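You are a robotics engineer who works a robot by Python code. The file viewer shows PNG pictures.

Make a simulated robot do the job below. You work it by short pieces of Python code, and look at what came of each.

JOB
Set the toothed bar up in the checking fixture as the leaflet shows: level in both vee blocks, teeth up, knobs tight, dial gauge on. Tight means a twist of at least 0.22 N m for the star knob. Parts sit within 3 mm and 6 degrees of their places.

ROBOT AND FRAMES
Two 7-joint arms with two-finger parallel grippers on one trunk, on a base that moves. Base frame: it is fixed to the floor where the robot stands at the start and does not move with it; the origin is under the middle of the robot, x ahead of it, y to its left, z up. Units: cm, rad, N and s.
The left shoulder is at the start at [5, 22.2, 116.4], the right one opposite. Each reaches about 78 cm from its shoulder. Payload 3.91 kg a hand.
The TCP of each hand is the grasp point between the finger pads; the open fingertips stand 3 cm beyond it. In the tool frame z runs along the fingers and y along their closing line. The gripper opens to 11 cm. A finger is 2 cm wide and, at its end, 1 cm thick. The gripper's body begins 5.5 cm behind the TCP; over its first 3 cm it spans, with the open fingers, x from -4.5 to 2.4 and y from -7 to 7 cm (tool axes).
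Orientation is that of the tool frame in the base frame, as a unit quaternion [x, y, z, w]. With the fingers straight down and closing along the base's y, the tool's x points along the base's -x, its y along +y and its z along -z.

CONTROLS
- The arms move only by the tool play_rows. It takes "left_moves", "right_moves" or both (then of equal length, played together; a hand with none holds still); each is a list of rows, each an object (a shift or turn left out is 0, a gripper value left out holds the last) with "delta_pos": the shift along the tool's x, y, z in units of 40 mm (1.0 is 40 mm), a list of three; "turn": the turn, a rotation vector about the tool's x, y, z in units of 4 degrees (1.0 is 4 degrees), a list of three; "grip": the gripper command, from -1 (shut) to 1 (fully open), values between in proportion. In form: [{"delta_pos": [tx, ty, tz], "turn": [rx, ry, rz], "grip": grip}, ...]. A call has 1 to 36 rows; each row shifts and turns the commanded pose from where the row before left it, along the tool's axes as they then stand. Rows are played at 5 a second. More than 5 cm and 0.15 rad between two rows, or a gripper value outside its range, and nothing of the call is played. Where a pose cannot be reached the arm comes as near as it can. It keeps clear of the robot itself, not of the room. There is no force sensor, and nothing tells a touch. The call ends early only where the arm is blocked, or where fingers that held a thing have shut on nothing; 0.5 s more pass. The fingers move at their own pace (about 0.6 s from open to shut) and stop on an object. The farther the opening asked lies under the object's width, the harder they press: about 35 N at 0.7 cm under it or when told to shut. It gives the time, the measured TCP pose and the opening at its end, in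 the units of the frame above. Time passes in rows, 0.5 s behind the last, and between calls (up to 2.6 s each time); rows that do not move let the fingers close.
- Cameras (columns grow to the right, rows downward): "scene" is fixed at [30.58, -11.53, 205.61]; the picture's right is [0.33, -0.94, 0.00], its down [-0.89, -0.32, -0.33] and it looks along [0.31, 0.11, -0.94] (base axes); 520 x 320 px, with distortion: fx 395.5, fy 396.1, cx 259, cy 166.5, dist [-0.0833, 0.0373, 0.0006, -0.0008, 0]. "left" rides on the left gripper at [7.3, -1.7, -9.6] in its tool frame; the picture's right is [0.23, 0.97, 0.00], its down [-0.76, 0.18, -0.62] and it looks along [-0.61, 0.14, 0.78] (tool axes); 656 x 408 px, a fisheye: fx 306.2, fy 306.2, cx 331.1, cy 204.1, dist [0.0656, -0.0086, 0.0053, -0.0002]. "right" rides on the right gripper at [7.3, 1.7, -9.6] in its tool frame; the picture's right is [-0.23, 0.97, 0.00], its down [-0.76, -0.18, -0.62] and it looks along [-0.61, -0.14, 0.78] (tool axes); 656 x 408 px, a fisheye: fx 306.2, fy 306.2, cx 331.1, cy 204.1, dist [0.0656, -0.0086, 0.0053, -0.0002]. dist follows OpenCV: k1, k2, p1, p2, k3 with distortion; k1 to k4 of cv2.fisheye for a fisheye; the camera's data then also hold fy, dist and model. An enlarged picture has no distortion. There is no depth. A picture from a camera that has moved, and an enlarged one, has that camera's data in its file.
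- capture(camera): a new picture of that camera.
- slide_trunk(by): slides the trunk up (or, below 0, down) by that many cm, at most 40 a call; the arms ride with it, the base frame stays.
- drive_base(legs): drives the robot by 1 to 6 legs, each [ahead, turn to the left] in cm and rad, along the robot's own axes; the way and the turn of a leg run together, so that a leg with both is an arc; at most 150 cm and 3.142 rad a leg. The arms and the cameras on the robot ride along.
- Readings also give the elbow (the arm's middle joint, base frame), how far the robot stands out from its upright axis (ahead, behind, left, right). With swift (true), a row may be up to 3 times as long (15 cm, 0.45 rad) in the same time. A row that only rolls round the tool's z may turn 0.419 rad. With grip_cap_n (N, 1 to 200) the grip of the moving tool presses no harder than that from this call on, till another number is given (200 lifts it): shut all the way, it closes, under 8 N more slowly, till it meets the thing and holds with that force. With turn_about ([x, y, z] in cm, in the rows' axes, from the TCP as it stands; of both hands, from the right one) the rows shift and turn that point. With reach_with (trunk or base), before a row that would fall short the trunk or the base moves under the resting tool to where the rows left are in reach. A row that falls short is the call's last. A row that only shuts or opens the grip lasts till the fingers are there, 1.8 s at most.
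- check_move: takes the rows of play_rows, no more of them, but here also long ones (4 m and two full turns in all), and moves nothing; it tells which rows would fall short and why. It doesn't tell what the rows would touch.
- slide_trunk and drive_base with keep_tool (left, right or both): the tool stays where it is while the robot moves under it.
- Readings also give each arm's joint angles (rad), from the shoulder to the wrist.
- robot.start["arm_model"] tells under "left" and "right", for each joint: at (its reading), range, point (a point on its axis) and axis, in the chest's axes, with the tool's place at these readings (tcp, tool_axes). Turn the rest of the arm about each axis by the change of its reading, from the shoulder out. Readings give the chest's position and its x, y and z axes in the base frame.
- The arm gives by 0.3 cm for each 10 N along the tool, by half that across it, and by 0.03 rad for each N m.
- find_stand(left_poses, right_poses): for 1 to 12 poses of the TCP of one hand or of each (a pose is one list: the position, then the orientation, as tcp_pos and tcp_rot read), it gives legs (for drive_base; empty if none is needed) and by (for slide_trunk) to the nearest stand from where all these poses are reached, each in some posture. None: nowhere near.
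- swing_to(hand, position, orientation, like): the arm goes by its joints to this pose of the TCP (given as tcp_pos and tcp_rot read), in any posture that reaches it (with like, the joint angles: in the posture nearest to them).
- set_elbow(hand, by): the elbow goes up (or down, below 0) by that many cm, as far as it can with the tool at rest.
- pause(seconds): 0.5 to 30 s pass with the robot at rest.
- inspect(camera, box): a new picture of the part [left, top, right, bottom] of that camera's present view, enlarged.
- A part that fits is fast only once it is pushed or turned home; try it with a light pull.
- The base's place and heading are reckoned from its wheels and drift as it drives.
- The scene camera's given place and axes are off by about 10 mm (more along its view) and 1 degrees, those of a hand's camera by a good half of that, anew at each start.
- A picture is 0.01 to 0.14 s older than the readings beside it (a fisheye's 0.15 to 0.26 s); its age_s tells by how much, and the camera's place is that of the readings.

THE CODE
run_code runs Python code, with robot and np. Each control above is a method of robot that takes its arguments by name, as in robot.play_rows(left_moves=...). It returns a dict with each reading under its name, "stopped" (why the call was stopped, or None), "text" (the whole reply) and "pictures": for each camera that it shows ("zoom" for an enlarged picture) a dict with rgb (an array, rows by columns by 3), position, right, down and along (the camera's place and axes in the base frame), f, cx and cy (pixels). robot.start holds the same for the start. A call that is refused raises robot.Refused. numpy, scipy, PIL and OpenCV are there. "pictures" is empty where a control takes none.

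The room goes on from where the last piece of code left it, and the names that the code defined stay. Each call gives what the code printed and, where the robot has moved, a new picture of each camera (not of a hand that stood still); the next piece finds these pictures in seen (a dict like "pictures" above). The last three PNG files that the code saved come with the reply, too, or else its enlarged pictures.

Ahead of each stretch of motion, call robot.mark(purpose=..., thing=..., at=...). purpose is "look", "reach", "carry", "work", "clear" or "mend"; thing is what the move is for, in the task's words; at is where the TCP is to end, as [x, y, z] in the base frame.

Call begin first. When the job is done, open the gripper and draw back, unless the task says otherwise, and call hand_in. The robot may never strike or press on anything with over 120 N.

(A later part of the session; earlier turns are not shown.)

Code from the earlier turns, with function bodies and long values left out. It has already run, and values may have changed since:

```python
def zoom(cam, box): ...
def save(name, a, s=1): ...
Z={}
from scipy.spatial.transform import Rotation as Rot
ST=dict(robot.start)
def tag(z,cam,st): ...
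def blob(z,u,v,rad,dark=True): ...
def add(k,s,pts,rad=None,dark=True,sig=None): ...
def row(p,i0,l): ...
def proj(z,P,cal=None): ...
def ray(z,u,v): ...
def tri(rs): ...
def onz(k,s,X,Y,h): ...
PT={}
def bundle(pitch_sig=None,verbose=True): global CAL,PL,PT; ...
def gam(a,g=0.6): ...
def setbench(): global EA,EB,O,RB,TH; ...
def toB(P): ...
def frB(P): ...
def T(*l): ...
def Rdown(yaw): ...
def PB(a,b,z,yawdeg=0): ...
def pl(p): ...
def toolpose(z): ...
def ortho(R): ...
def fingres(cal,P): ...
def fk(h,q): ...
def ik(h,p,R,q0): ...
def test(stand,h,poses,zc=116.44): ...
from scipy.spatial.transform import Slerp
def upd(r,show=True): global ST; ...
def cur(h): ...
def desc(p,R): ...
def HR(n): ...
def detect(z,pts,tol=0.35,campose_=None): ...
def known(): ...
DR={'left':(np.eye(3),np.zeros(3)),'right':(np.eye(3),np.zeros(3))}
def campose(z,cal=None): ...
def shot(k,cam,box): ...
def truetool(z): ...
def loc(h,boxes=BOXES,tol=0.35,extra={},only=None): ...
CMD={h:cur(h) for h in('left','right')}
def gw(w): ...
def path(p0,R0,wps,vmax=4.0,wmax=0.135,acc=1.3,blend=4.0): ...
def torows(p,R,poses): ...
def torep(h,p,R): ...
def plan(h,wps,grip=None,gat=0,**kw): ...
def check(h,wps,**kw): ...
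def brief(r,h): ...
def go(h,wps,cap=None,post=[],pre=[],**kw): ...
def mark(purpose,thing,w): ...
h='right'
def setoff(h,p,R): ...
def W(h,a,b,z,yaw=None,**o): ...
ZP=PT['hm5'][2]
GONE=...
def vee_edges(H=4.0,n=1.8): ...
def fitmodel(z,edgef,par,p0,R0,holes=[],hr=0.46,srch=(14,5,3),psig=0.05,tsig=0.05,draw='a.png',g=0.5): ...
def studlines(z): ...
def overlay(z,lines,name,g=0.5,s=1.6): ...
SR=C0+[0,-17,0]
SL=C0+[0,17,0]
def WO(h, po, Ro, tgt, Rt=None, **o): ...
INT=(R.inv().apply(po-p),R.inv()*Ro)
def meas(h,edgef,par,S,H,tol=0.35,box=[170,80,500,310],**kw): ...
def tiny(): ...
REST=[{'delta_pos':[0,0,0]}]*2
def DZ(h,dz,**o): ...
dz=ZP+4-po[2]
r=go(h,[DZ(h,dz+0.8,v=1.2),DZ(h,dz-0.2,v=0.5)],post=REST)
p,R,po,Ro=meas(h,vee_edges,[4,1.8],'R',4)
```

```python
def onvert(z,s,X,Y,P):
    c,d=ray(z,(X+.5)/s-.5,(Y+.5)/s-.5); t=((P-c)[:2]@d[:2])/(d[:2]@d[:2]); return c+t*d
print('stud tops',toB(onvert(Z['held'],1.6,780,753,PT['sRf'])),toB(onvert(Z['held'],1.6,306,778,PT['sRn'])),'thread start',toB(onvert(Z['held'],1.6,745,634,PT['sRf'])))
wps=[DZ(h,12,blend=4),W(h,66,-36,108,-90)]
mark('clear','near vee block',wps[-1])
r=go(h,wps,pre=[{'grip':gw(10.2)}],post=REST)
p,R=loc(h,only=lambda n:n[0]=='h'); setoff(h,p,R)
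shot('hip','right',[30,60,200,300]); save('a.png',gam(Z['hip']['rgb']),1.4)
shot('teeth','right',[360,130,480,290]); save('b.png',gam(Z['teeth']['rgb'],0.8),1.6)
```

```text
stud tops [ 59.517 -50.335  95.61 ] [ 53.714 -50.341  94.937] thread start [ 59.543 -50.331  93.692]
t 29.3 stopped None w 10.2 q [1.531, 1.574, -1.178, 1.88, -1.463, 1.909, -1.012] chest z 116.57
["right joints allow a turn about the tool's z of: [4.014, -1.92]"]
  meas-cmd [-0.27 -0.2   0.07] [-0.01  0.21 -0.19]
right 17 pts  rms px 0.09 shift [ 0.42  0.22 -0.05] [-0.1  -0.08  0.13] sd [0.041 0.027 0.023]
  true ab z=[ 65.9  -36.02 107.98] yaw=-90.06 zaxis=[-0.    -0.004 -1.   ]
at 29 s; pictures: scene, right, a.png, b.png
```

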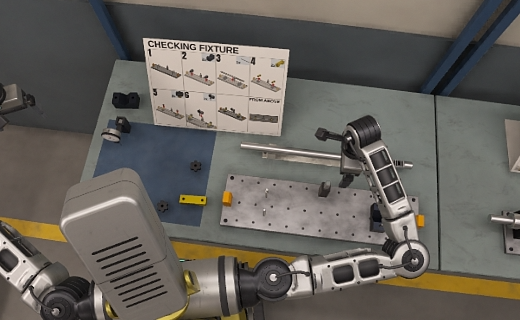

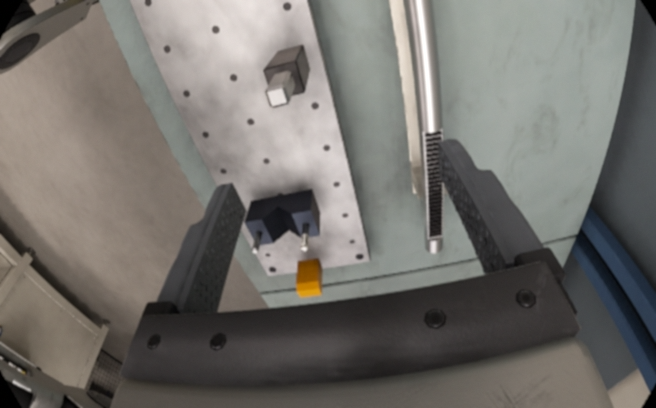

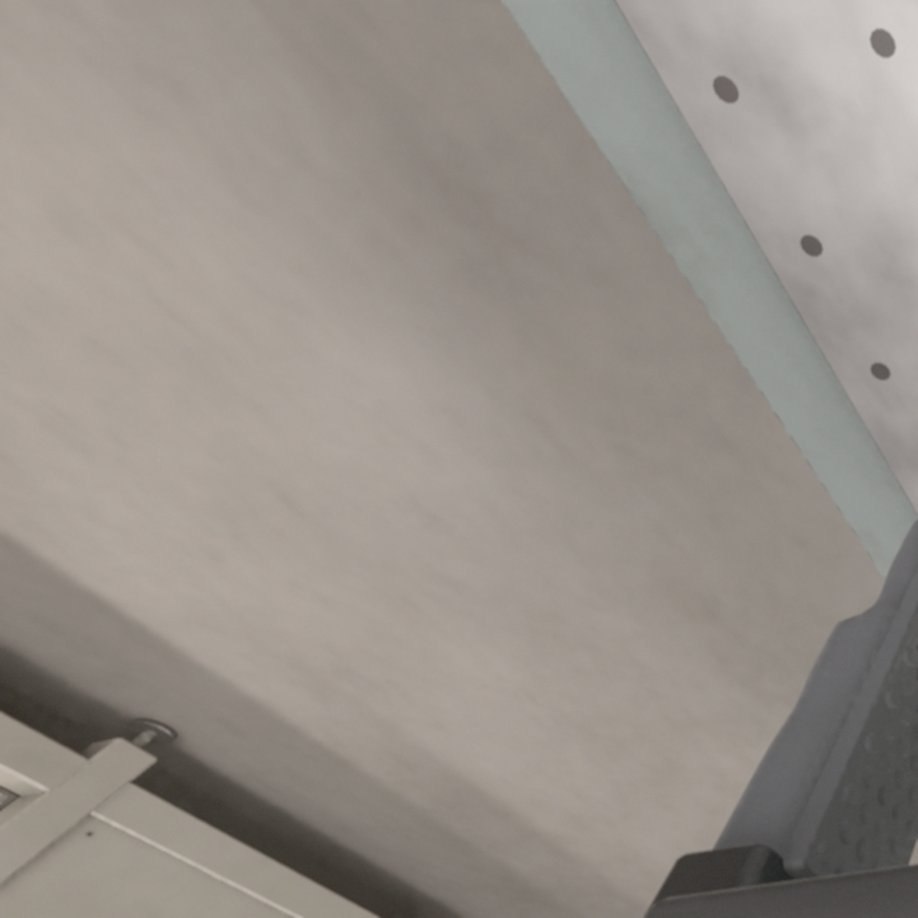

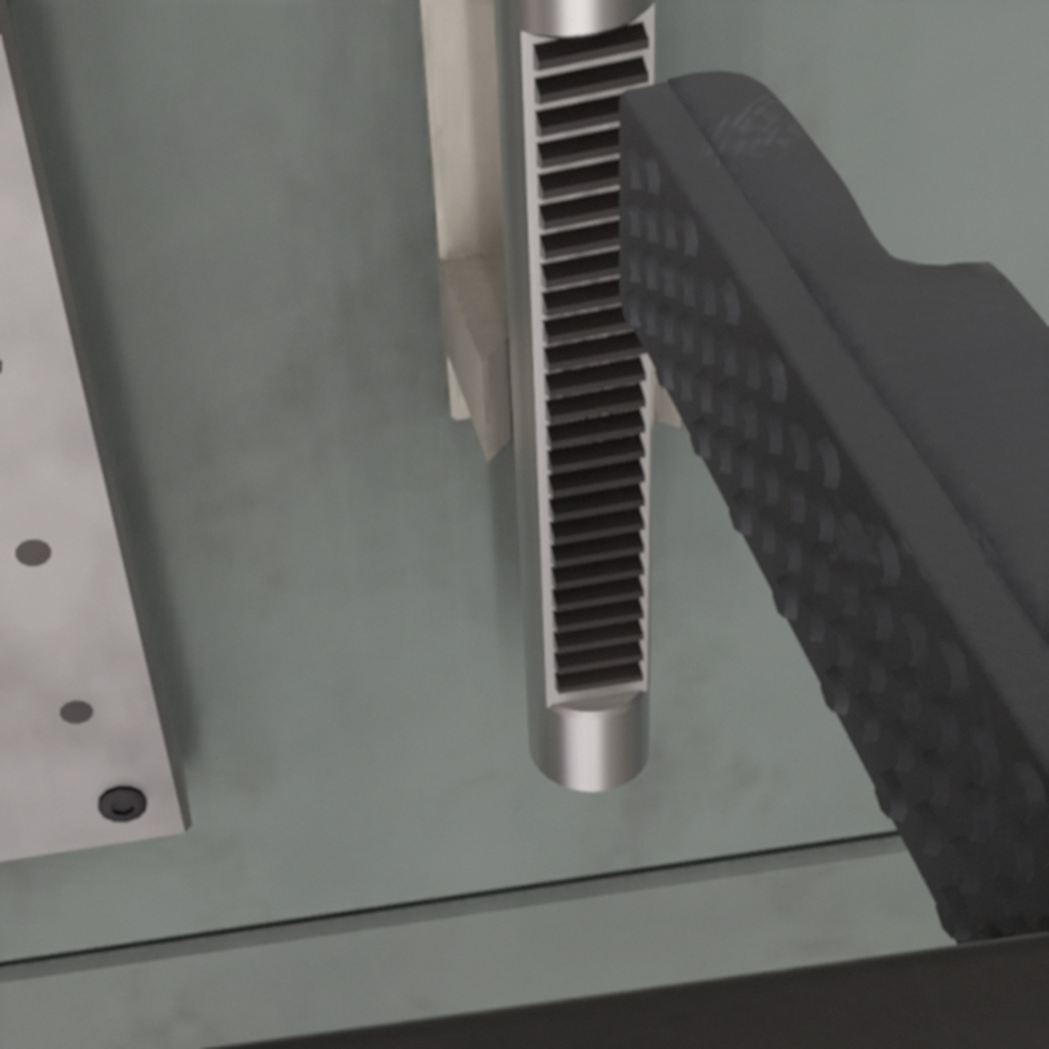

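```python
for a,b in(((521,31),(157,379)),((654,5),(163,284)),((547,707),(961,474)),((647,689),(963,377))):
    P,e=T(('teeth',1.6,*a),('b1',2.5,*b)); print(toB(P),e)
def onb(z,s,X,Y,b):
    c,d=ray(z,(X+.5)/s-.5,(Y+.5)/s-.5); c,d=toB(c),toB(d); return c+d*(b-c[1])/d[1]
def ona(z,s,X,Y,a):
    c,d=ray(z,(X+.5)/s-.5,(Y+.5)/s-.5); c,d=toB(c),toB(d); return c+d*(a-c[0])/d[0]
shot('hip','right',[0,0,250,100]); save('a.png',gam(Z['hip']['rgb']),1.4)
shot('post','right',[245,35,325,115]); save('b.png',gam(Z['post']['rgb'],0.8),1.6)
shot('stopR','right',[270,240,350,305]); save('c.png',gam(Z['stopR']['rgb'],0.8),1.6)
```

```text
[ 73.637 -42.325  90.402] [0.02, 0.02]
[ 75.687 -42.372  90.356] [0.01, 0.01]
[ 73.597 -57.911  90.527] [0.0, 0.0]
[ 75.683 -57.991  90.401] [0.01, 0.01]
at 29 s; pictures: a.png, b.png, c.png
```

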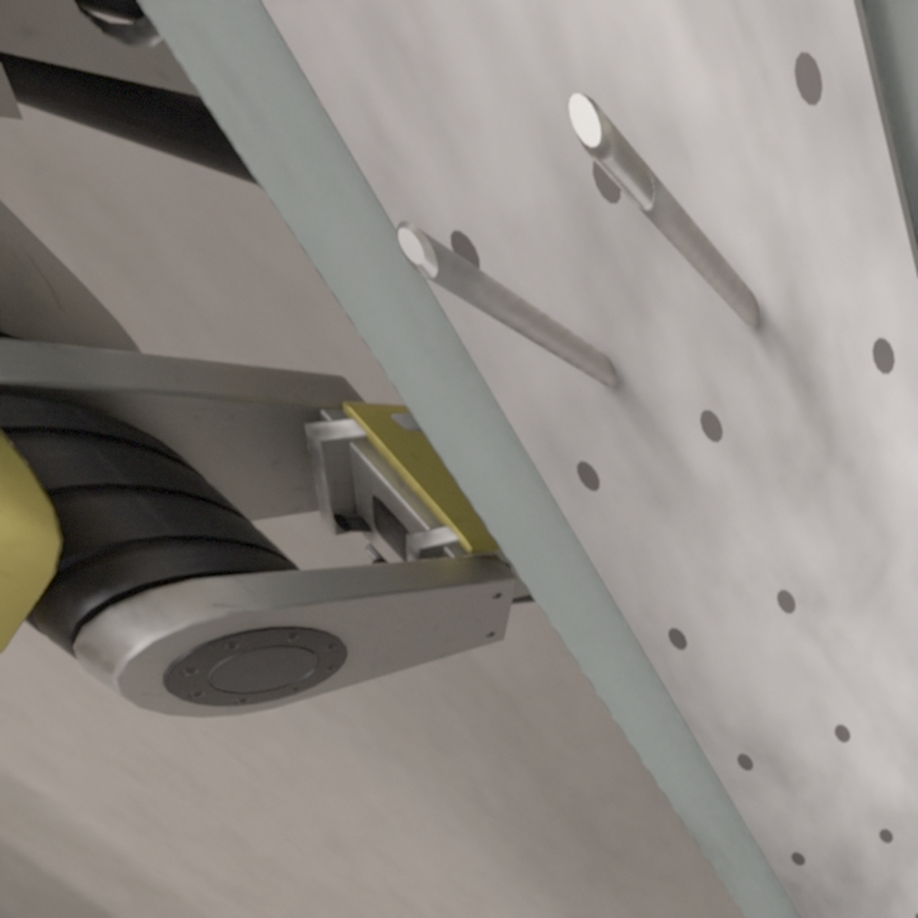

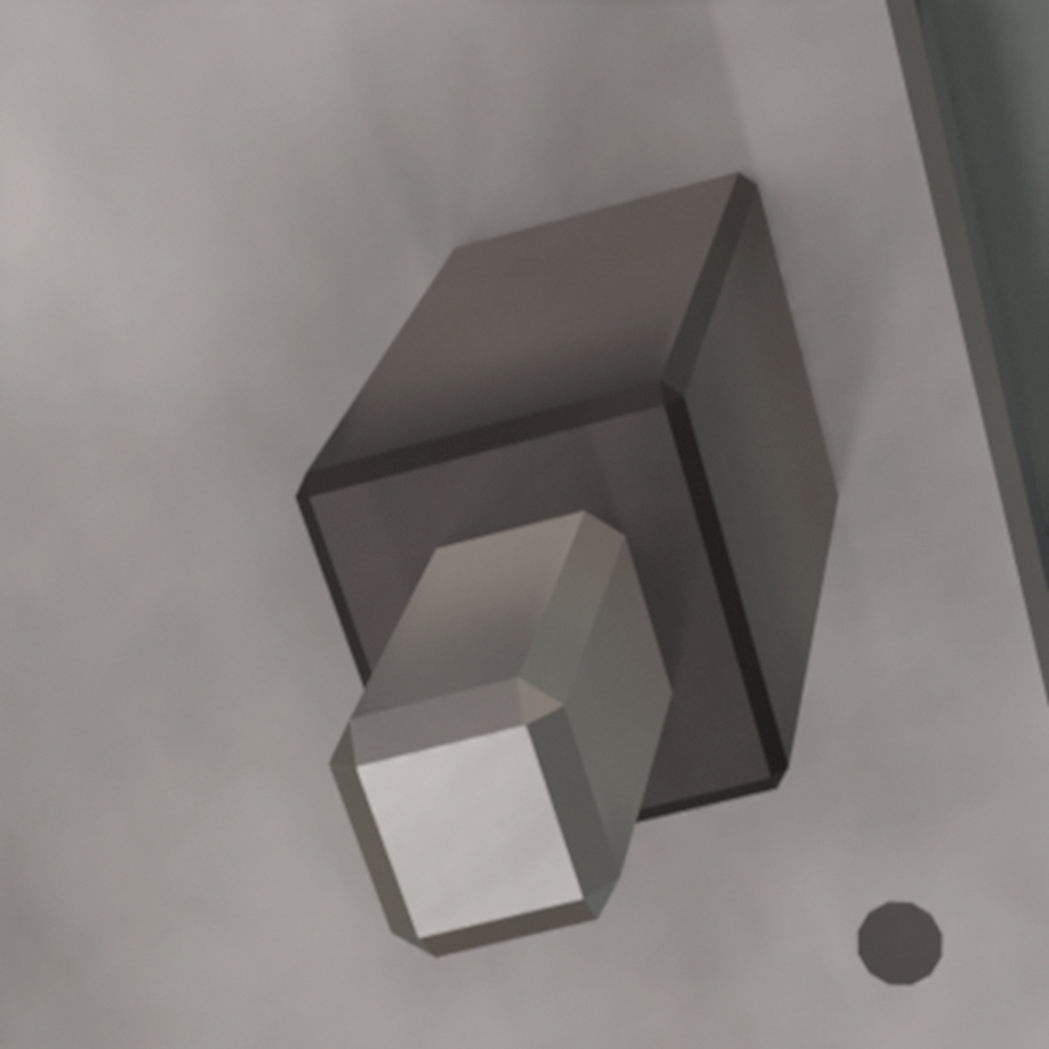

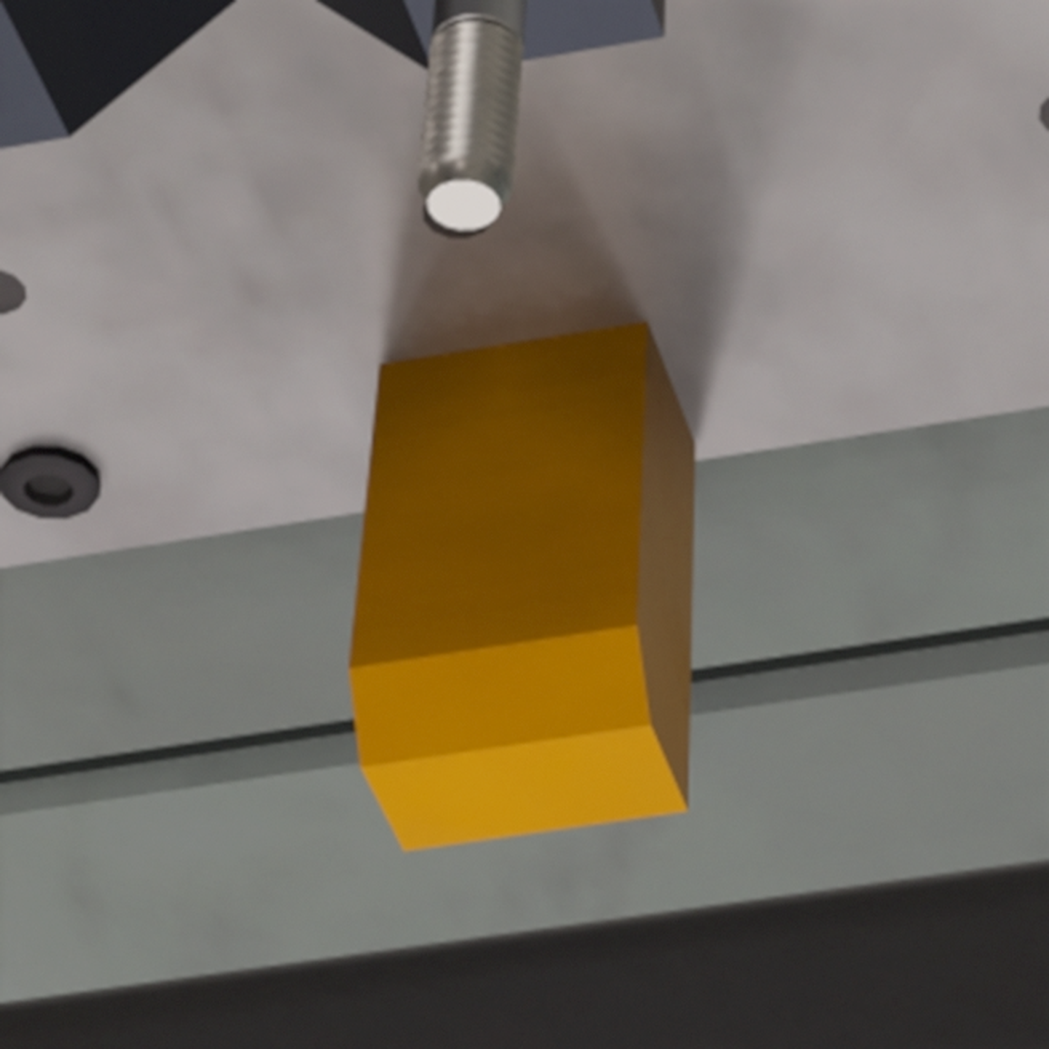

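```python
def inrobot(z,s,X,Y,ax,val):
    c,d=ray(z,(X+.5)/s-.5,(Y+.5)/s-.5); A=np.array(ST['chest axes']); o=np.array(ST['chest position'])*[1,1,0]
    c,d=A@(c-o),A@d; return (c+d*(val-c[ax])/d[ax]).round(1)
for y in(-17,-18,-19): print(y,'hip ctr',inrobot(Z['hip'],1.4,256,667,1,y),'front edge',inrobot(Z['hip'],1.4,250,612,1,y),inrobot(Z['hip'],1.4,515,580,1,y),'top',inrobot(Z['hip'],1.4,118,685,1,y))
for y in(-8,-12,-16): print('yellow',inrobot(Z['hip'],1.4,62,545,1,y))
s0=toB(onz('stopR',1.6,647,322,ZP)); print('stop',s0,toB(onz('stopR',1.6,381,365,ZP)))
for q in((638,625),(651,726),(688,811)): print(ona(Z['stopR'],1.6,*q,s0[0]))
P,e=T(('post',1.6,471.5,833),('f3',2,504,295)); print('post top',toB(P),e)
print([toB(onz('post',1.6,*q,P[2])).round(2) for q in((357,767),(526,724),(583,898),(419,938))])
print('shoulder',onb(Z['post'],1.6,584,511,toB(P)[1]+0.65),onb(Z['post'],1.6,437,548,toB(P)[1]+0.65),onb(Z['post'],1.6,519,678,toB(P)[1]+0.65))
print('base now',toB(ST['chest position'])+[0.4,0.2,0],np.degrees(np.arctan2(ST['chest axes'][0][1],ST['chest axes'][0][0])-TH))
```

```text
-17 hip ctr [ -5.3 -17.   80.1] front edge [ -0.1 -17.   82.2] [  5.1 -17.   69.3] top [ -6.8 -17.   85.3]
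-18 hip ctr [ -3.3 -18.   82. ] front edge [  1.7 -18.   84. ] [  6.6 -18.   71.7] top [ -4.6 -18.   86.9]
-19 hip ctr [ -1.2 -19.   83.8] front edge [  3.5 -19.   85.7] [  8.2 -19.   74. ] top [ -2.5 -19.   88.5]
yellow [-11.3  -8.   77. ]
yellow [ -4.7 -12.   82.5]
yellow [  1.8 -16.   88. ]
stop [ 58.219 -60.606  88.057] [ 55.037 -60.615  88.057]
[ 58.219 -60.646  92.209]
[ 58.219 -61.279  93.04 ]
[ 58.219 -62.874  93.034]
post top [ 62.824 -33.339  98.647] [0.0, 0.0]
[array([ 62.32, -32.84,  98.65]), array([ 63.32, -32.83,  98.65]), array([ 63.32, -33.84,  98.65]), array([ 62.32, -33.84,  98.65])]
shoulder [ 63.27  -32.689  94.81 ] [ 62.266 -32.689  94.797] [ 63.282 -32.689  98.257]
base now [ 23.306   0.34  116.57 ] 13.334033731230244
at 29 s; pictures: none, as the robot has not moved
```

```python
PT['post']=P
robot.mark(purpose='reach',thing='far vee block',at=[float(x) for x in frB([86.9,34.8,90])])
r=upd(robot.drive_base(legs=[[4.4,-0.34]]))
r=upd(robot.pause(seconds=0.5),False)
for hh in('right','left'):
    CMD[hh]=cur(hh)
p,R=loc('right',tol=1.0); setoff('right',p,R); DR['left']=DR['right']
h='left'; p,R=loc(h,tol=1.0); setoff(h,p,R); tiny()
print('base now',toB(ST['chest position']),np.degrees(np.arctan2(ST['chest axes'][0][1],ST['chest axes'][0][0])-TH))
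```

```text
time_s: 30.9
left_tcp_pos: [74.51, 52.12, 114.01]
left_tcp_rot: [-0.163, 0.987, 0.0, -0.001]
left_gripper_width: 10.98
left_joint angles: [1.934, 0.805, -1.642, 0.974, 1.672, -1.871, 0.382]
left_elbow: [47.26, 51.39, 124.42]
right_tcp_pos: [64.75, -34.63, 108.03]
right_tcp_rot: [0.747, 0.665, -0.001, 0.002]
right_gripper_width: 10.2
right_joint angles: [1.529, 1.574, -1.178, 1.88, -1.464, 1.906, -1.011]
right_elbow: [39.54, -44.45, 117.32]
trunk travel left (down, up): [-40.9, 7.4]
robot x, y, heading: [26.93, 6.87, 0.114]
stands out: [57.8, 29.3, 48.4, 57.5]
chest position: [26.61, 6.38, 116.69]
chest axes: [[0.9929, 0.1189, 0.0], [-0.1189, 0.9929, -0.0002], [-0.0001, 0.0002, 1.0]]
right 11 pts  rms px 0.1 shift [ 0.31  0.03 -0.05] [-0.02 -0.03 -0.04] sd [0.061 0.039 0.021]
  true ab z=[ 55.89 -47.92 107.93] yaw=-109.42 zaxis=[-0.002 -0.004 -1.   ]
left 2 pts ['v2l', 'v2r'] rms px 0.05 shift [ 0.17  0.17 -0.09] [-0.    0.01 -0.07] sd [0.107 0.111 0.11 ]
  true ab z=[ 84.35  34.49 114.07] yaw=5.99 zaxis=[-0.001  0.    -1.   ]
base now [ 27.376   0.378 116.69 ] -5.836451655517709
at 31 s; pictures: scene, right, left, t.png
```

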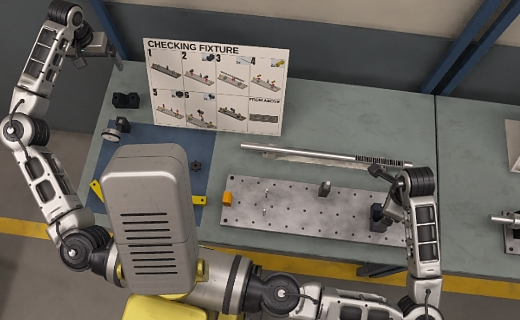

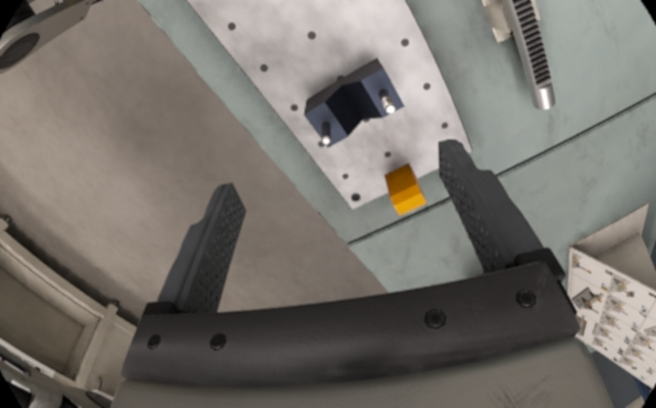

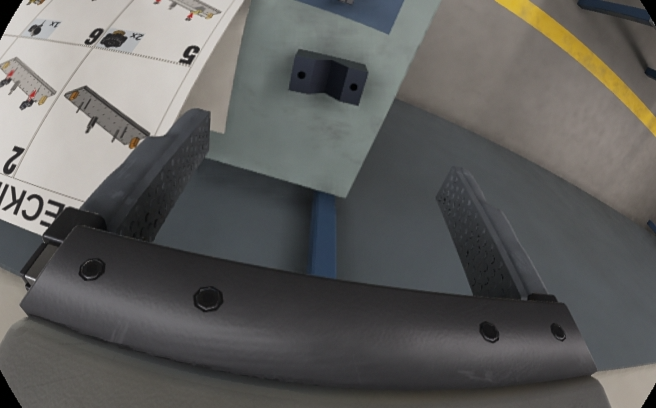

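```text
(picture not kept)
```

```python
V2=toB((PT['v2l']+PT['v2r'])/2); d=toB(PT['v2l']-PT['v2r']); V2y=np.degrees(np.arctan2(d[1],d[0]))-90
wps=[W(h,V2[0],V2[1],103,V2y),W(h,V2[0],V2[1],94,V2y),W(h,V2[0],V2[1],90,V2y,v=2)]
t=robot.check_move(left_moves=plan(h,wps)[0])['text']; print(t)
if 'every row' in t:
    r=go(h,wps,post=REST)
    p,R=loc(h,boxes=[[200,110,470,310]],tol=0.6); setoff(h,p,R); e=toB(p)-V2; print('off',e)
    if np.abs(e[:2]).max()<0.3:
        r=go(h,[W(h,V2[0],V2[1],90,V2y)],post=[{'grip':-1.0}])
tiny()
```

```text
every row is in reach
t 33.9 stopped None w 10.98 q [1.468, 0.794, -1.679, 0.934, 1.621, -1.384, 0.347] chest z 116.73
["left joints allow a turn about the tool's z of: [3.316, -2.618]"]
  meas-cmd [-0.28 -0.07 -0.14] [ 0.02  0.26 -0.26]
left 2 pts ['v2l', 'v2r'] rms px 0.0 shift [ 0.31  0.23 -0.06] [-0.    0.   -0.08] sd [0.035 0.042 0.026]
  true ab z=[86.78 34.81 89.89] yaw=5.95 zaxis=[-0.004  0.    -1.   ]
off [-0.138 -0.012  0.059]
t 35.1 stopped None w 8.01 q [1.47, 0.792, -1.676, 0.93, 1.616, -1.381, 0.356] chest z 116.73
["left joints allow a turn about the tool's z of: [3.316, -2.618]"]
  meas-cmd [-0.22  0.06 -0.26] [ 0.11  0.07 -0.03]
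at 35 s; pictures: scene, left, t.png
```

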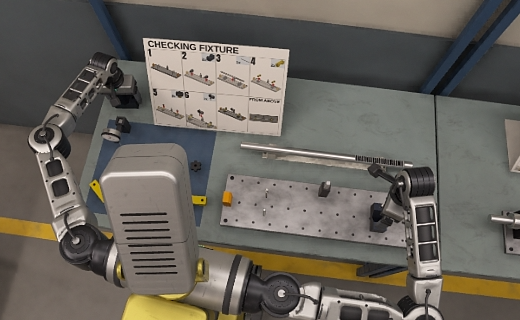

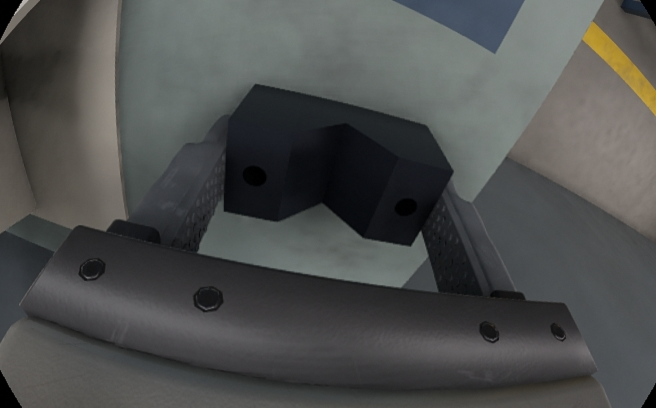

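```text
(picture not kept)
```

```python
wps=[W(h,V2[0],V2[1],97,V2y,v=3),W(h,V2[0]-1,V2[1],107.5,V2y,blend=5),W(h,70,17,107.5,None,blend=10),W(h,SL[0],SL[1],106,-90),W(h,SL[0],SL[1],100.6,-90,v=2)]
rows,ps=plan(h,wps); t=robot.check_move(left_moves=rows)['text']; print(len(rows),t)
if 'every row' in t:
    mark('carry','far vee block',W(h,SL[0],SL[1],92.2))
    GONE|={'v2l','v2r'}
    r=go(h,wps,post=REST)
    INT=(np.array([-0.05,0,0.05]),INT[1])
    p,R,po,Ro=meas(h,vee_edges,[4,1.8],'L',4,tol=0.8,box=[170,50,500,290])
```

```text
25 every row is in reach
t 40.7 stopped None w 8.01 q [1.717, -0.183, -1.604, 1.564, 1.707, -1.517, 0.279] chest z 116.76
["left joints allow a turn about the tool's z of: [3.142, -2.793]"]
  meas-cmd [ 0.13 -0.08 -0.36] [ 0.25 -0.17  0.07]
left 6 pts ['hf0', 'hf1', 'hm1', 'hm5', 'hn1', 'hn5'] rms px 0.1 shift [ 0.13  0.18 -0.02] [-0.13  0.   -0.06] sd [0.053 0.022 0.022]
  true ab z=[ 56.83 -16.39 100.42] yaw=-89.65 zaxis=[ 0.008  0.002 -1.   ]
fit [ 56.834 -16.318 100.283] rot(a,b,z)deg [ 0.56 -0.27  0.13] par [3.996 1.8  ] n 106 2 med px 0.02
in tool [0.077 0.007 0.139]
  hole bottom - stud top f [0.246 0.065 0.735]
  hole bottom - stud top n [0.246 0.052 1.371]
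at 41 s; pictures: scene, left, a.png
```

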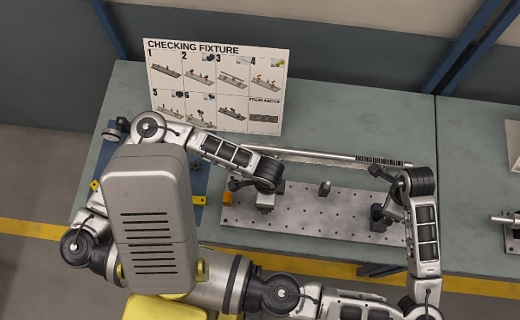

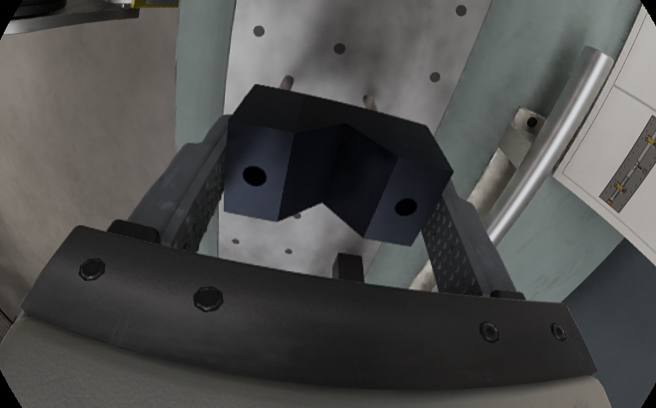

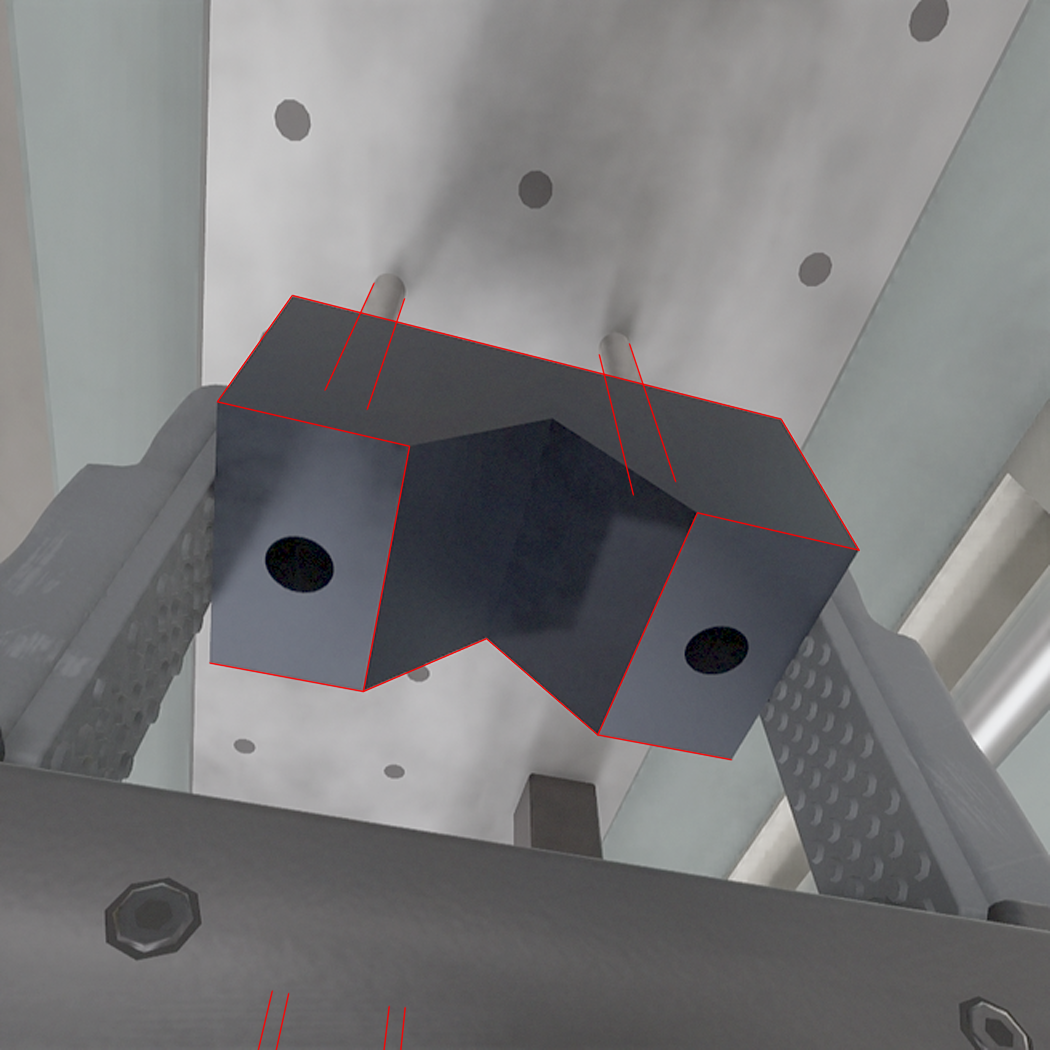

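```python
INT=(R.inv().apply(po-p),R.inv()*Ro); BX={'left':[170,50,500,290],'right':[170,80,500,310]}
r=go(h,[WO(h,po,Ro,[SL[0],SL[1],99.9])],post=REST)
p,R,po,Ro=meas(h,vee_edges,[4,1.8],'L',4,box=BX[h],draw=None)
e=toB(po+Ro.apply([0,0,-4]))-SL
if np.hypot(*e[:2])<0.13:
    r=go(h,[WO(h,po,Ro,[SL[0],SL[1],99.7],v=0.2,blend=0.05),WO(h,po,Ro,[SL[0],SL[1],98.4],v=0.4)],post=REST)
    p,R,po,Ro=meas(h,vee_edges,[4,1.8],'L',4,box=BX[h],draw=None)
tiny()
```

```text
t 41.6 stopped None w 8.01 q [1.707, -0.18, -1.604, 1.573, 1.703, -1.504, 0.286] chest z 116.75
["left joints allow a turn about the tool's z of: [3.142, -2.793]"]
  meas-cmd [ 0.05 -0.17 -0.17] [0.34 0.01 0.28]
left 6 pts ['hf0', 'hf1', 'hm1', 'hm5', 'hn1', 'hn5'] rms px 0.1 shift [ 0.24  0.23 -0.12] [-0.22  0.02 -0.08] sd [0.052 0.021 0.022]
  true ab z=[ 56.63 -16.44 100.13] yaw=-89.59 zaxis=[-0.001 -0.008 -1.   ]
fit [ 56.638 -16.369  99.99 ] rot(a,b,z)deg [-0.03  0.16  0.22] par [4.002 1.801] n 103 2 med px 0.04
in tool [0.075 0.007 0.14 ]
  hole bottom - stud top f [ 0.02  -0.024  0.419]
  hole bottom - stud top n [ 0.02  -0.046  1.1  ]
t 43.1 stopped None w 8.01 q [1.679, -0.182, -1.632, 1.576, 1.676, -1.482, 0.281] chest z 116.75
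["left joints allow a turn about the tool's z of: [3.142, -2.793]"]
  meas-cmd [ 0.06 -0.23 -0.3 ] [ 0.07  0.14 -0.19]
left 7 pts ['hf0', 'hf1', 'hm1', 'hm4', 'hm5', 'hn1', 'hn5'] rms px 0.13 shift [ 0.21  0.29 -0.01] [0.01 0.   0.08] sd [0.044 0.018 0.02 ]
  true ab z=[ 56.58 -16.42  98.52] yaw=-90.12 zaxis=[ 0.    -0.008 -1.   ]
fit [ 56.591 -16.35   98.384] rot(a,b,z)deg [-0.04  0.15 -0.34] par [3.997 1.8  ] n 101 2 med px 0.03
in tool [0.075 0.007 0.141]
  hole bottom - stud top f [-0.027 -0.033 -1.187]
  hole bottom - stud top n [-0.027  0.001 -0.507]
at 43 s; pictures: scene, left, t.png
```

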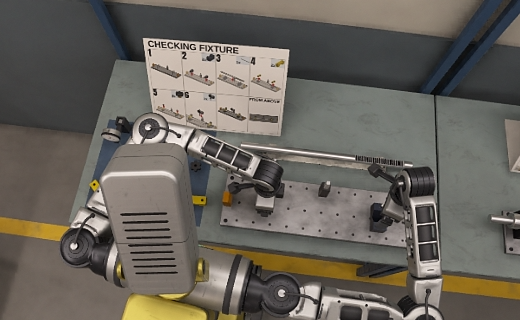

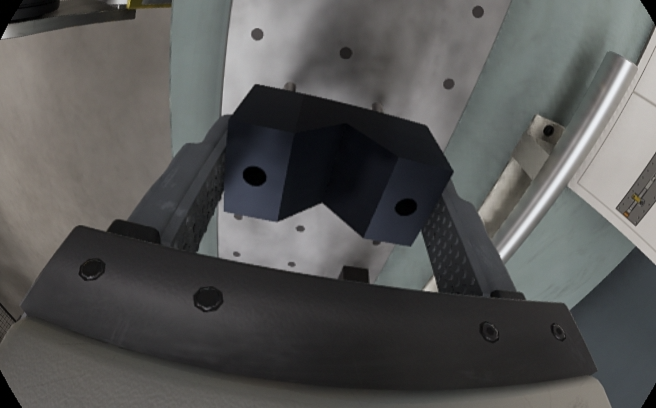

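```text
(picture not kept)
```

```python
dz=ZP+4-po[2]
r=go(h,[DZ(h,dz+0.8,v=1.2),DZ(h,dz-0.2,v=0.5)],post=REST)
p,R,po,Ro=meas(h,vee_edges,[4,1.8],'L',4,box=BX[h]); print('top above plate',po[2]-ZP)
shot('studL','left',[380,170,470,270]); save('b.png',gam(Z['studL']['rgb'],0.7),1.2)
```

```text
t 45.2 stopped None w 8.01 q [1.587, -0.199, -1.759, 1.562, 1.585, -1.372, 0.29] chest z 116.58
["left joints allow a turn about the tool's z of: [3.142, -2.618]"]
  meas-cmd [-0.    0.06  0.04] [0.17 0.16 0.01]
left 5 pts ['hf0', 'hf1', 'hm1', 'hm3', 'hn1'] rms px 0.15 shift [ 0.24  0.02 -0.16] [-0.1  -0.02 -0.1 ] sd [0.03  0.017 0.015]
  true ab z=[ 56.56 -16.4   92.18] yaw=-90.10 zaxis=[ 0.    -0.008 -1.   ]
fit [ 56.563 -16.331  92.041] rot(a,b,z)deg [ 0.04  0.08 -0.26] par [4.001 1.8  ] n 106 0 med px 0.01
in tool [0.074 0.005 0.137]
  hole bottom - stud top f [-0.05  -0.004 -7.526]
  hole bottom - stud top n [-0.05   0.022 -6.853]
top above plate 3.983897662221352
at 45 s; pictures: scene, left, a.png, b.png
```

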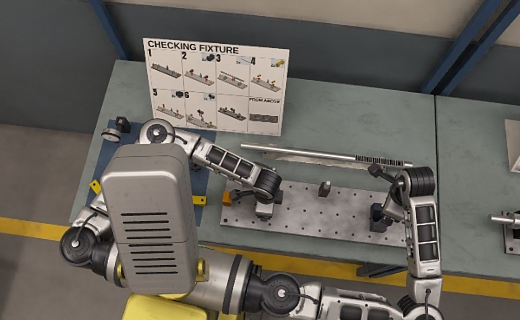

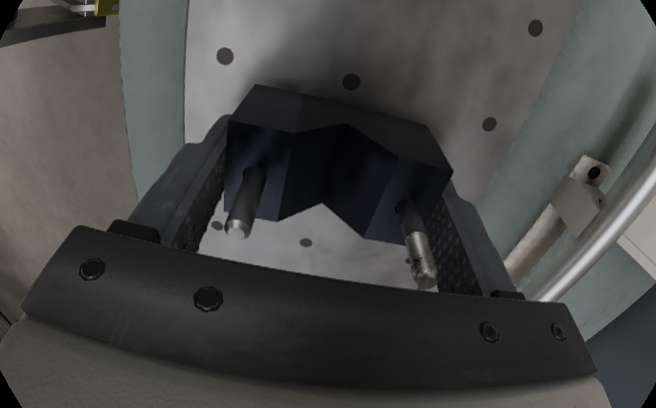

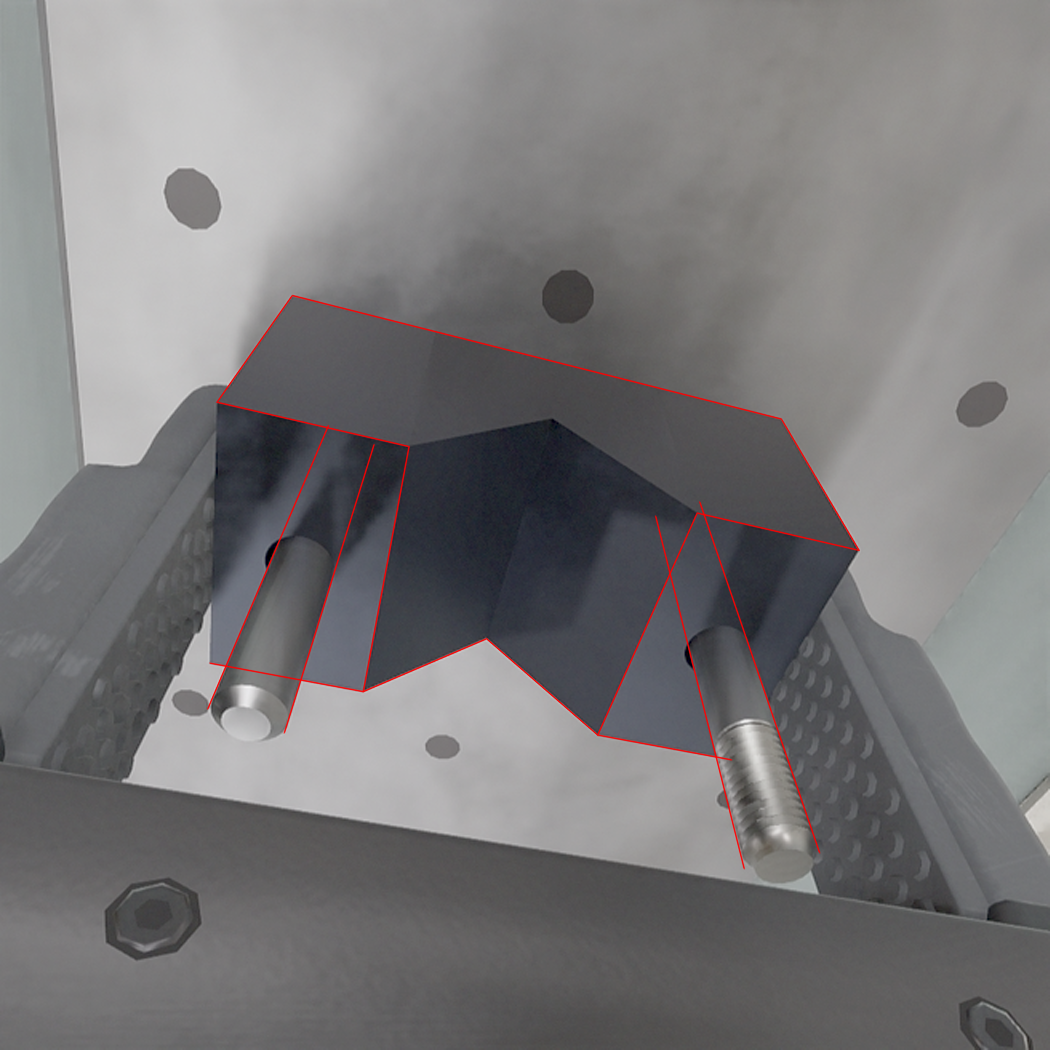

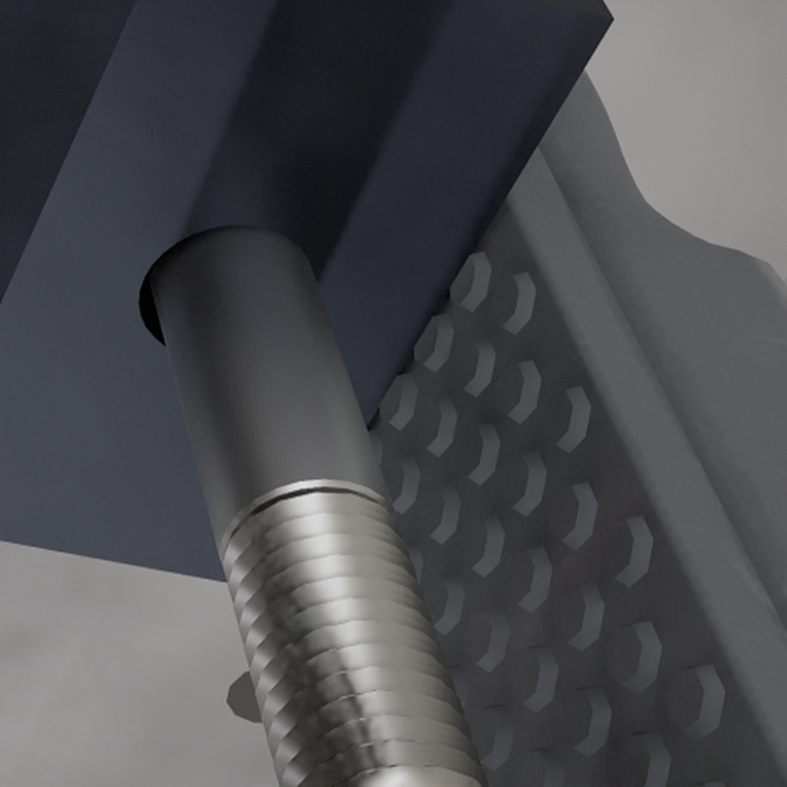

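```python
def resample(p0,R0,ps,n):
    if len(ps)==n: return ps
    P=np.array([p0]+[q for q,_ in ps]); sl=Slerp(np.arange(len(P)),Rot.concatenate([R0]+[Q for _,Q in ps])); t=np.minimum(np.arange(1,n+1)*len(ps)/n,len(ps))
    return [(np.array([np.interp(x,np.arange(len(P)),P[:,j]) for j in range(3)]),sl(x)) for x in t]
ZR={'delta_pos':[0,0,0]}
def go2(wl,wr,grips={},pre={},post={},cap=None,dry=False,**kw):
    ps={hh:path(*CMD[hh],w,**kw) for hh,w in(('left',wl),('right',wr))}; n=max(len(v) for v in ps.values()); a={}
    npre=max([len(v) for v in pre.values()]+[0]); npost=max([len(v) for v in post.values()]+[0])
    for hh in ps:
        rows=torows(*CMD[hh],resample(*CMD[hh],ps[hh],n))
        if hh in grips: rows[min(int(grips[hh][1]*n),n-1)]['grip']=grips[hh][0]
        a[hh+'_moves']=(pre.get(hh,[])+[ZR]*npre)[:npre]+rows+(post.get(hh,[])+[ZR]*npost)[:npost]
    t=robot.check_move(**a)['text']; print(len(a['left_moves']),t)
    if dry or 'every row' not in t: return None
    if cap: a['grip_cap_n']=cap
    r=upd(robot.play_rows(**a),False)
    for hh in ps: CMD[hh]=ps[hh][-1]; brief(r,hh)
    return r
L_,R_='left','right'; BA=74.655; BZ=89.73; bL,bR=-11.0,-55.5
wl=[DZ(L_,9.5,blend=3.5),W(L_,BA,bL,101,-90,blend=3),W(L_,BA,bL,96,-90)]
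wr=[W(R_,BA,bR,103,-90),W(R_,BA,bR,96,-90)]
mark('reach','toothed bar',W(L_,BA,bL,91))
r=go2(wl,wr,grips={L_:(gw(5.5),0.55),R_:(gw(5.5),0.4)},pre={L_:[{'grip':gw(10.2)}]},post={L_:REST})
if r:
    for hh in(L_,R_):
        p,R=loc(hh,tol=0.6); setoff(hh,p,R)
    shot('bl',L_,[230,0,450,130]); shot('br',R_,[230,0,430,260]); save('a.png',gam(Z['bl']['rgb'],.8),1.6); save('b.png',gam(Z['br']['rgb'],.8),1.6)
```

```text
14 every row is in reach
t 48.4 stopped None w 5.51 q [1.592, -0.04, -1.676, 1.124, 1.632, -1.482, -0.311] chest z 116.81
["left joints allow a turn about the tool's z of: [2.618, -3.316]", "right joints allow a turn about the tool's z of: [4.887, -1.047]"]
  meas-cmd [-0.03  0.11 -0.3 ] [ 0.02 -0.13 -0.22]
t 48.4 stopped None w 5.54 q [1.395, 0.925, -1.264, 0.805, -1.765, 1.614, -1.813] chest z 116.81
["left joints allow a turn about the tool's z of: [2.618, -3.316]", "right joints allow a turn about the tool's z of: [4.887, -1.047]"]
  meas-cmd [-0.06 -0.02 -0.09] [ 0.02 -0.16 -0.06]
left 6 pts ['hf0', 'hf1', 'hf2', 'hm0', 'hm1', 'hm3'] rms px 0.19 shift [0.34 0.16 0.09] [-0.07 -0.03 -0.06] sd [0.026 0.024 0.032]
  true ab z=[ 74.73 -10.81  95.92] yaw=-90.18 zaxis=[ 0.005 -0.002 -1.   ]
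right 6 pts ['hf10', 'hf7', 'hf8', 'hf9', 'hm10', 'hn10'] rms px 0.09 shift [ 0.3   0.08 -0.05] [-0.05  0.1  -0.03] sd [0.03  0.033 0.027]
  true ab z=[ 74.59 -55.47  95.91] yaw=-90.05 zaxis=[ 0.001 -0.    -1.   ]
at 48 s; pictures: scene, right, left, a.png, b.png
```

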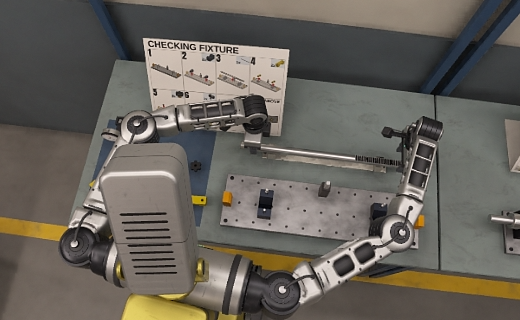

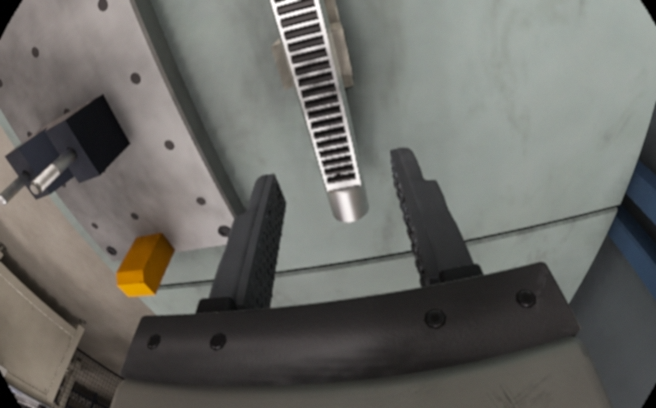

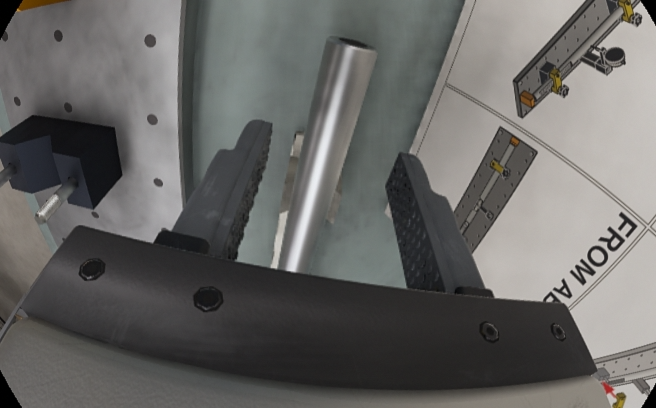

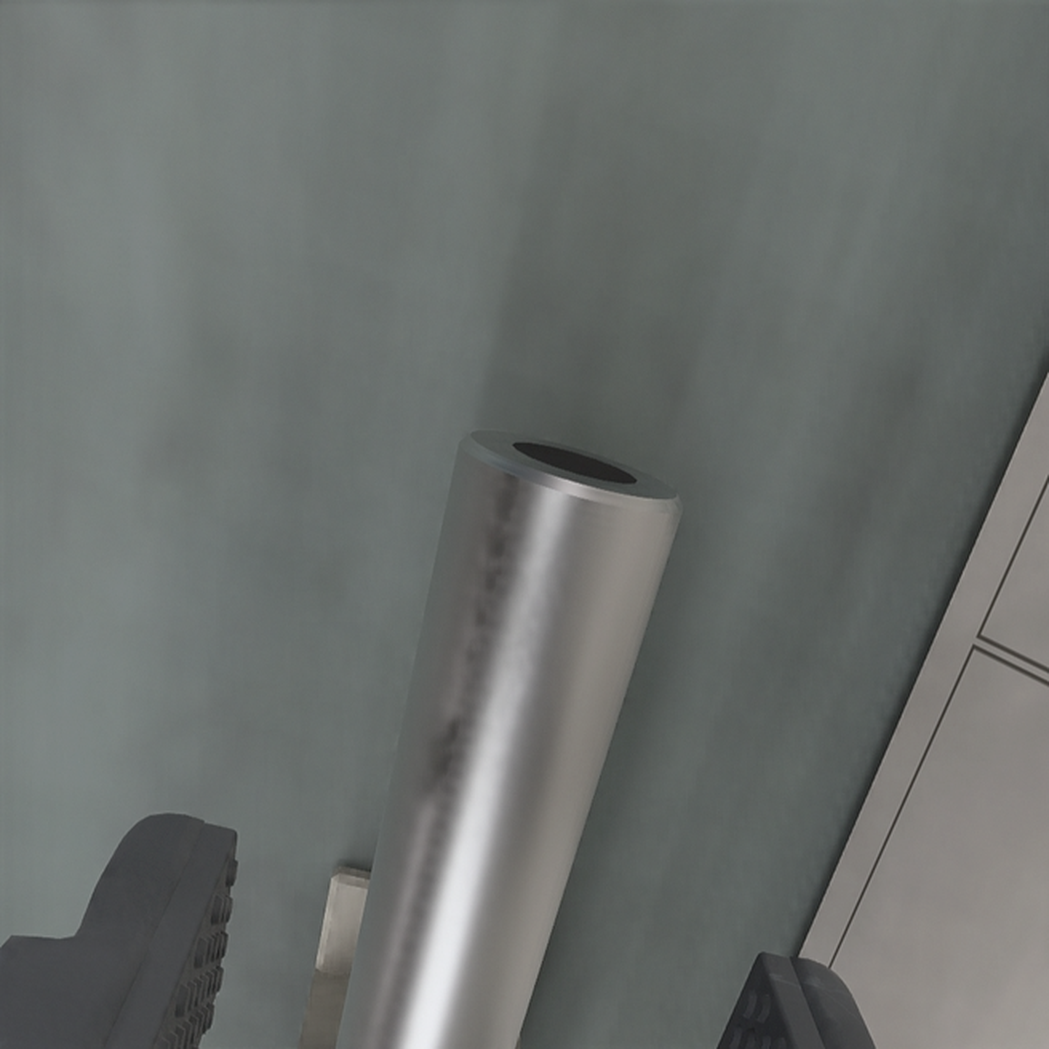

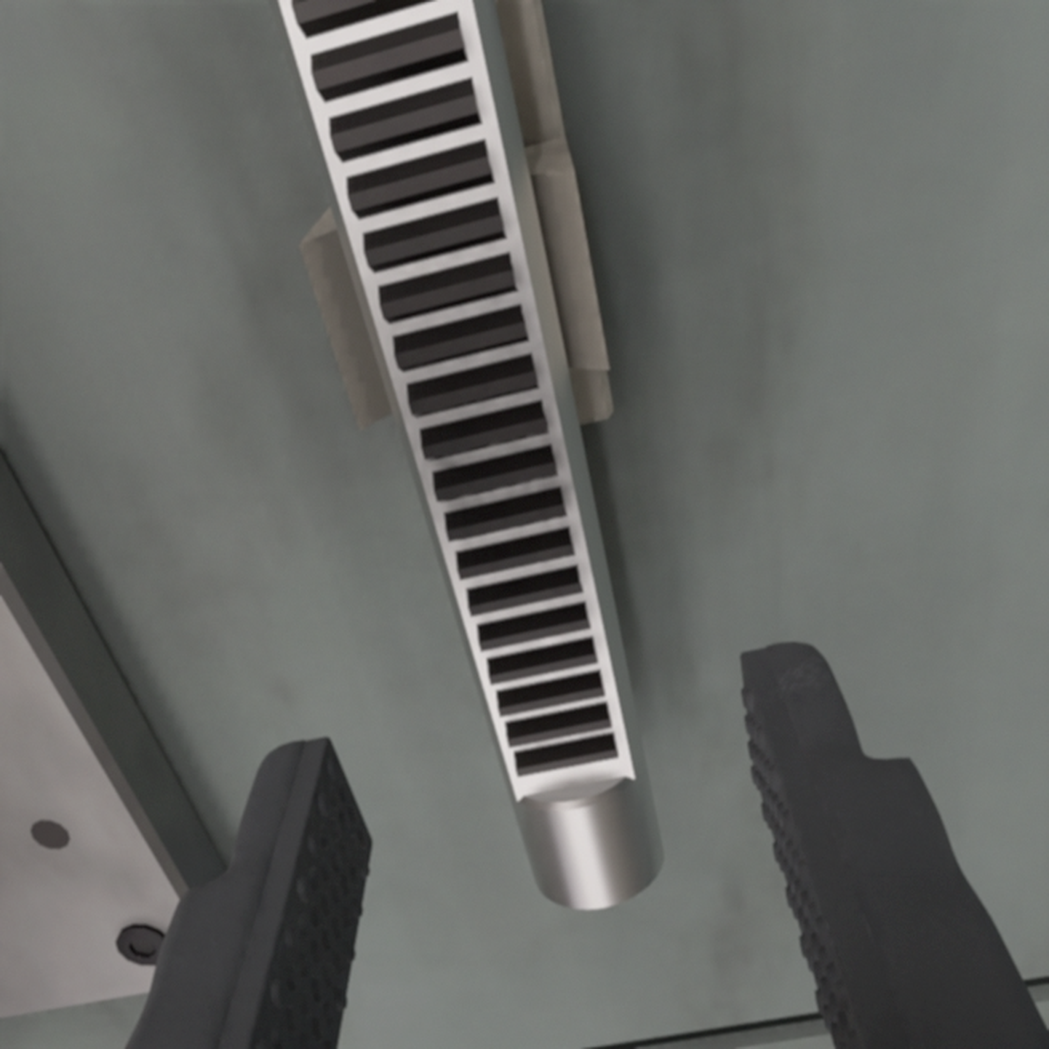

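```python
P,e=T(('bl',1.6,575,463),('m4',1.6,786,655)); print('left end',toB(P),e, toB(onz('bl',1.6,575,463,BZ)))
for k,l in(('bl',[(460,447),(682,515)]),('br',[(533,872),(663,852)])):
    q=[toB(onz(k,1.6,*x,BZ)) for x in l]; print(k,q,(q[0][0]+q[1][0])/2,q[1][0]-q[0][0])
for a,b in(((516,801),(547,707)),((635,779),(647,689))):
    P,e=T(('br',1.6,*a),('teeth',1.6,*b)); print(toB(P),e,onb(Z['br'],1.6,*a,-57.95))
shot('br2',R_,[315,165,380,230]); save('a.png',Z['br2']['rgb'],1.6)
```

```text
left end [74.624 -6.327 89.81 ] [0.01, 0.01] [74.637 -6.334 89.73 ]
bl [array([73.399, -6.482, 89.73 ]), array([75.925, -6.538, 89.73 ])] 74.66214820294982 2.5253211223984096
br [array([ 73.351, -60.225,  89.73 ]), array([ 75.851, -60.31 ,  89.73 ])] 74.60117701145157 2.500527943424757
[ 73.584 -57.903  90.545] [0.01, 0.01] [ 73.567 -57.95   90.498]
[ 75.661 -58.008  90.407] [0.02, 0.02] [ 75.648 -57.95   90.518]
at 48 s; pictures: a.png
```

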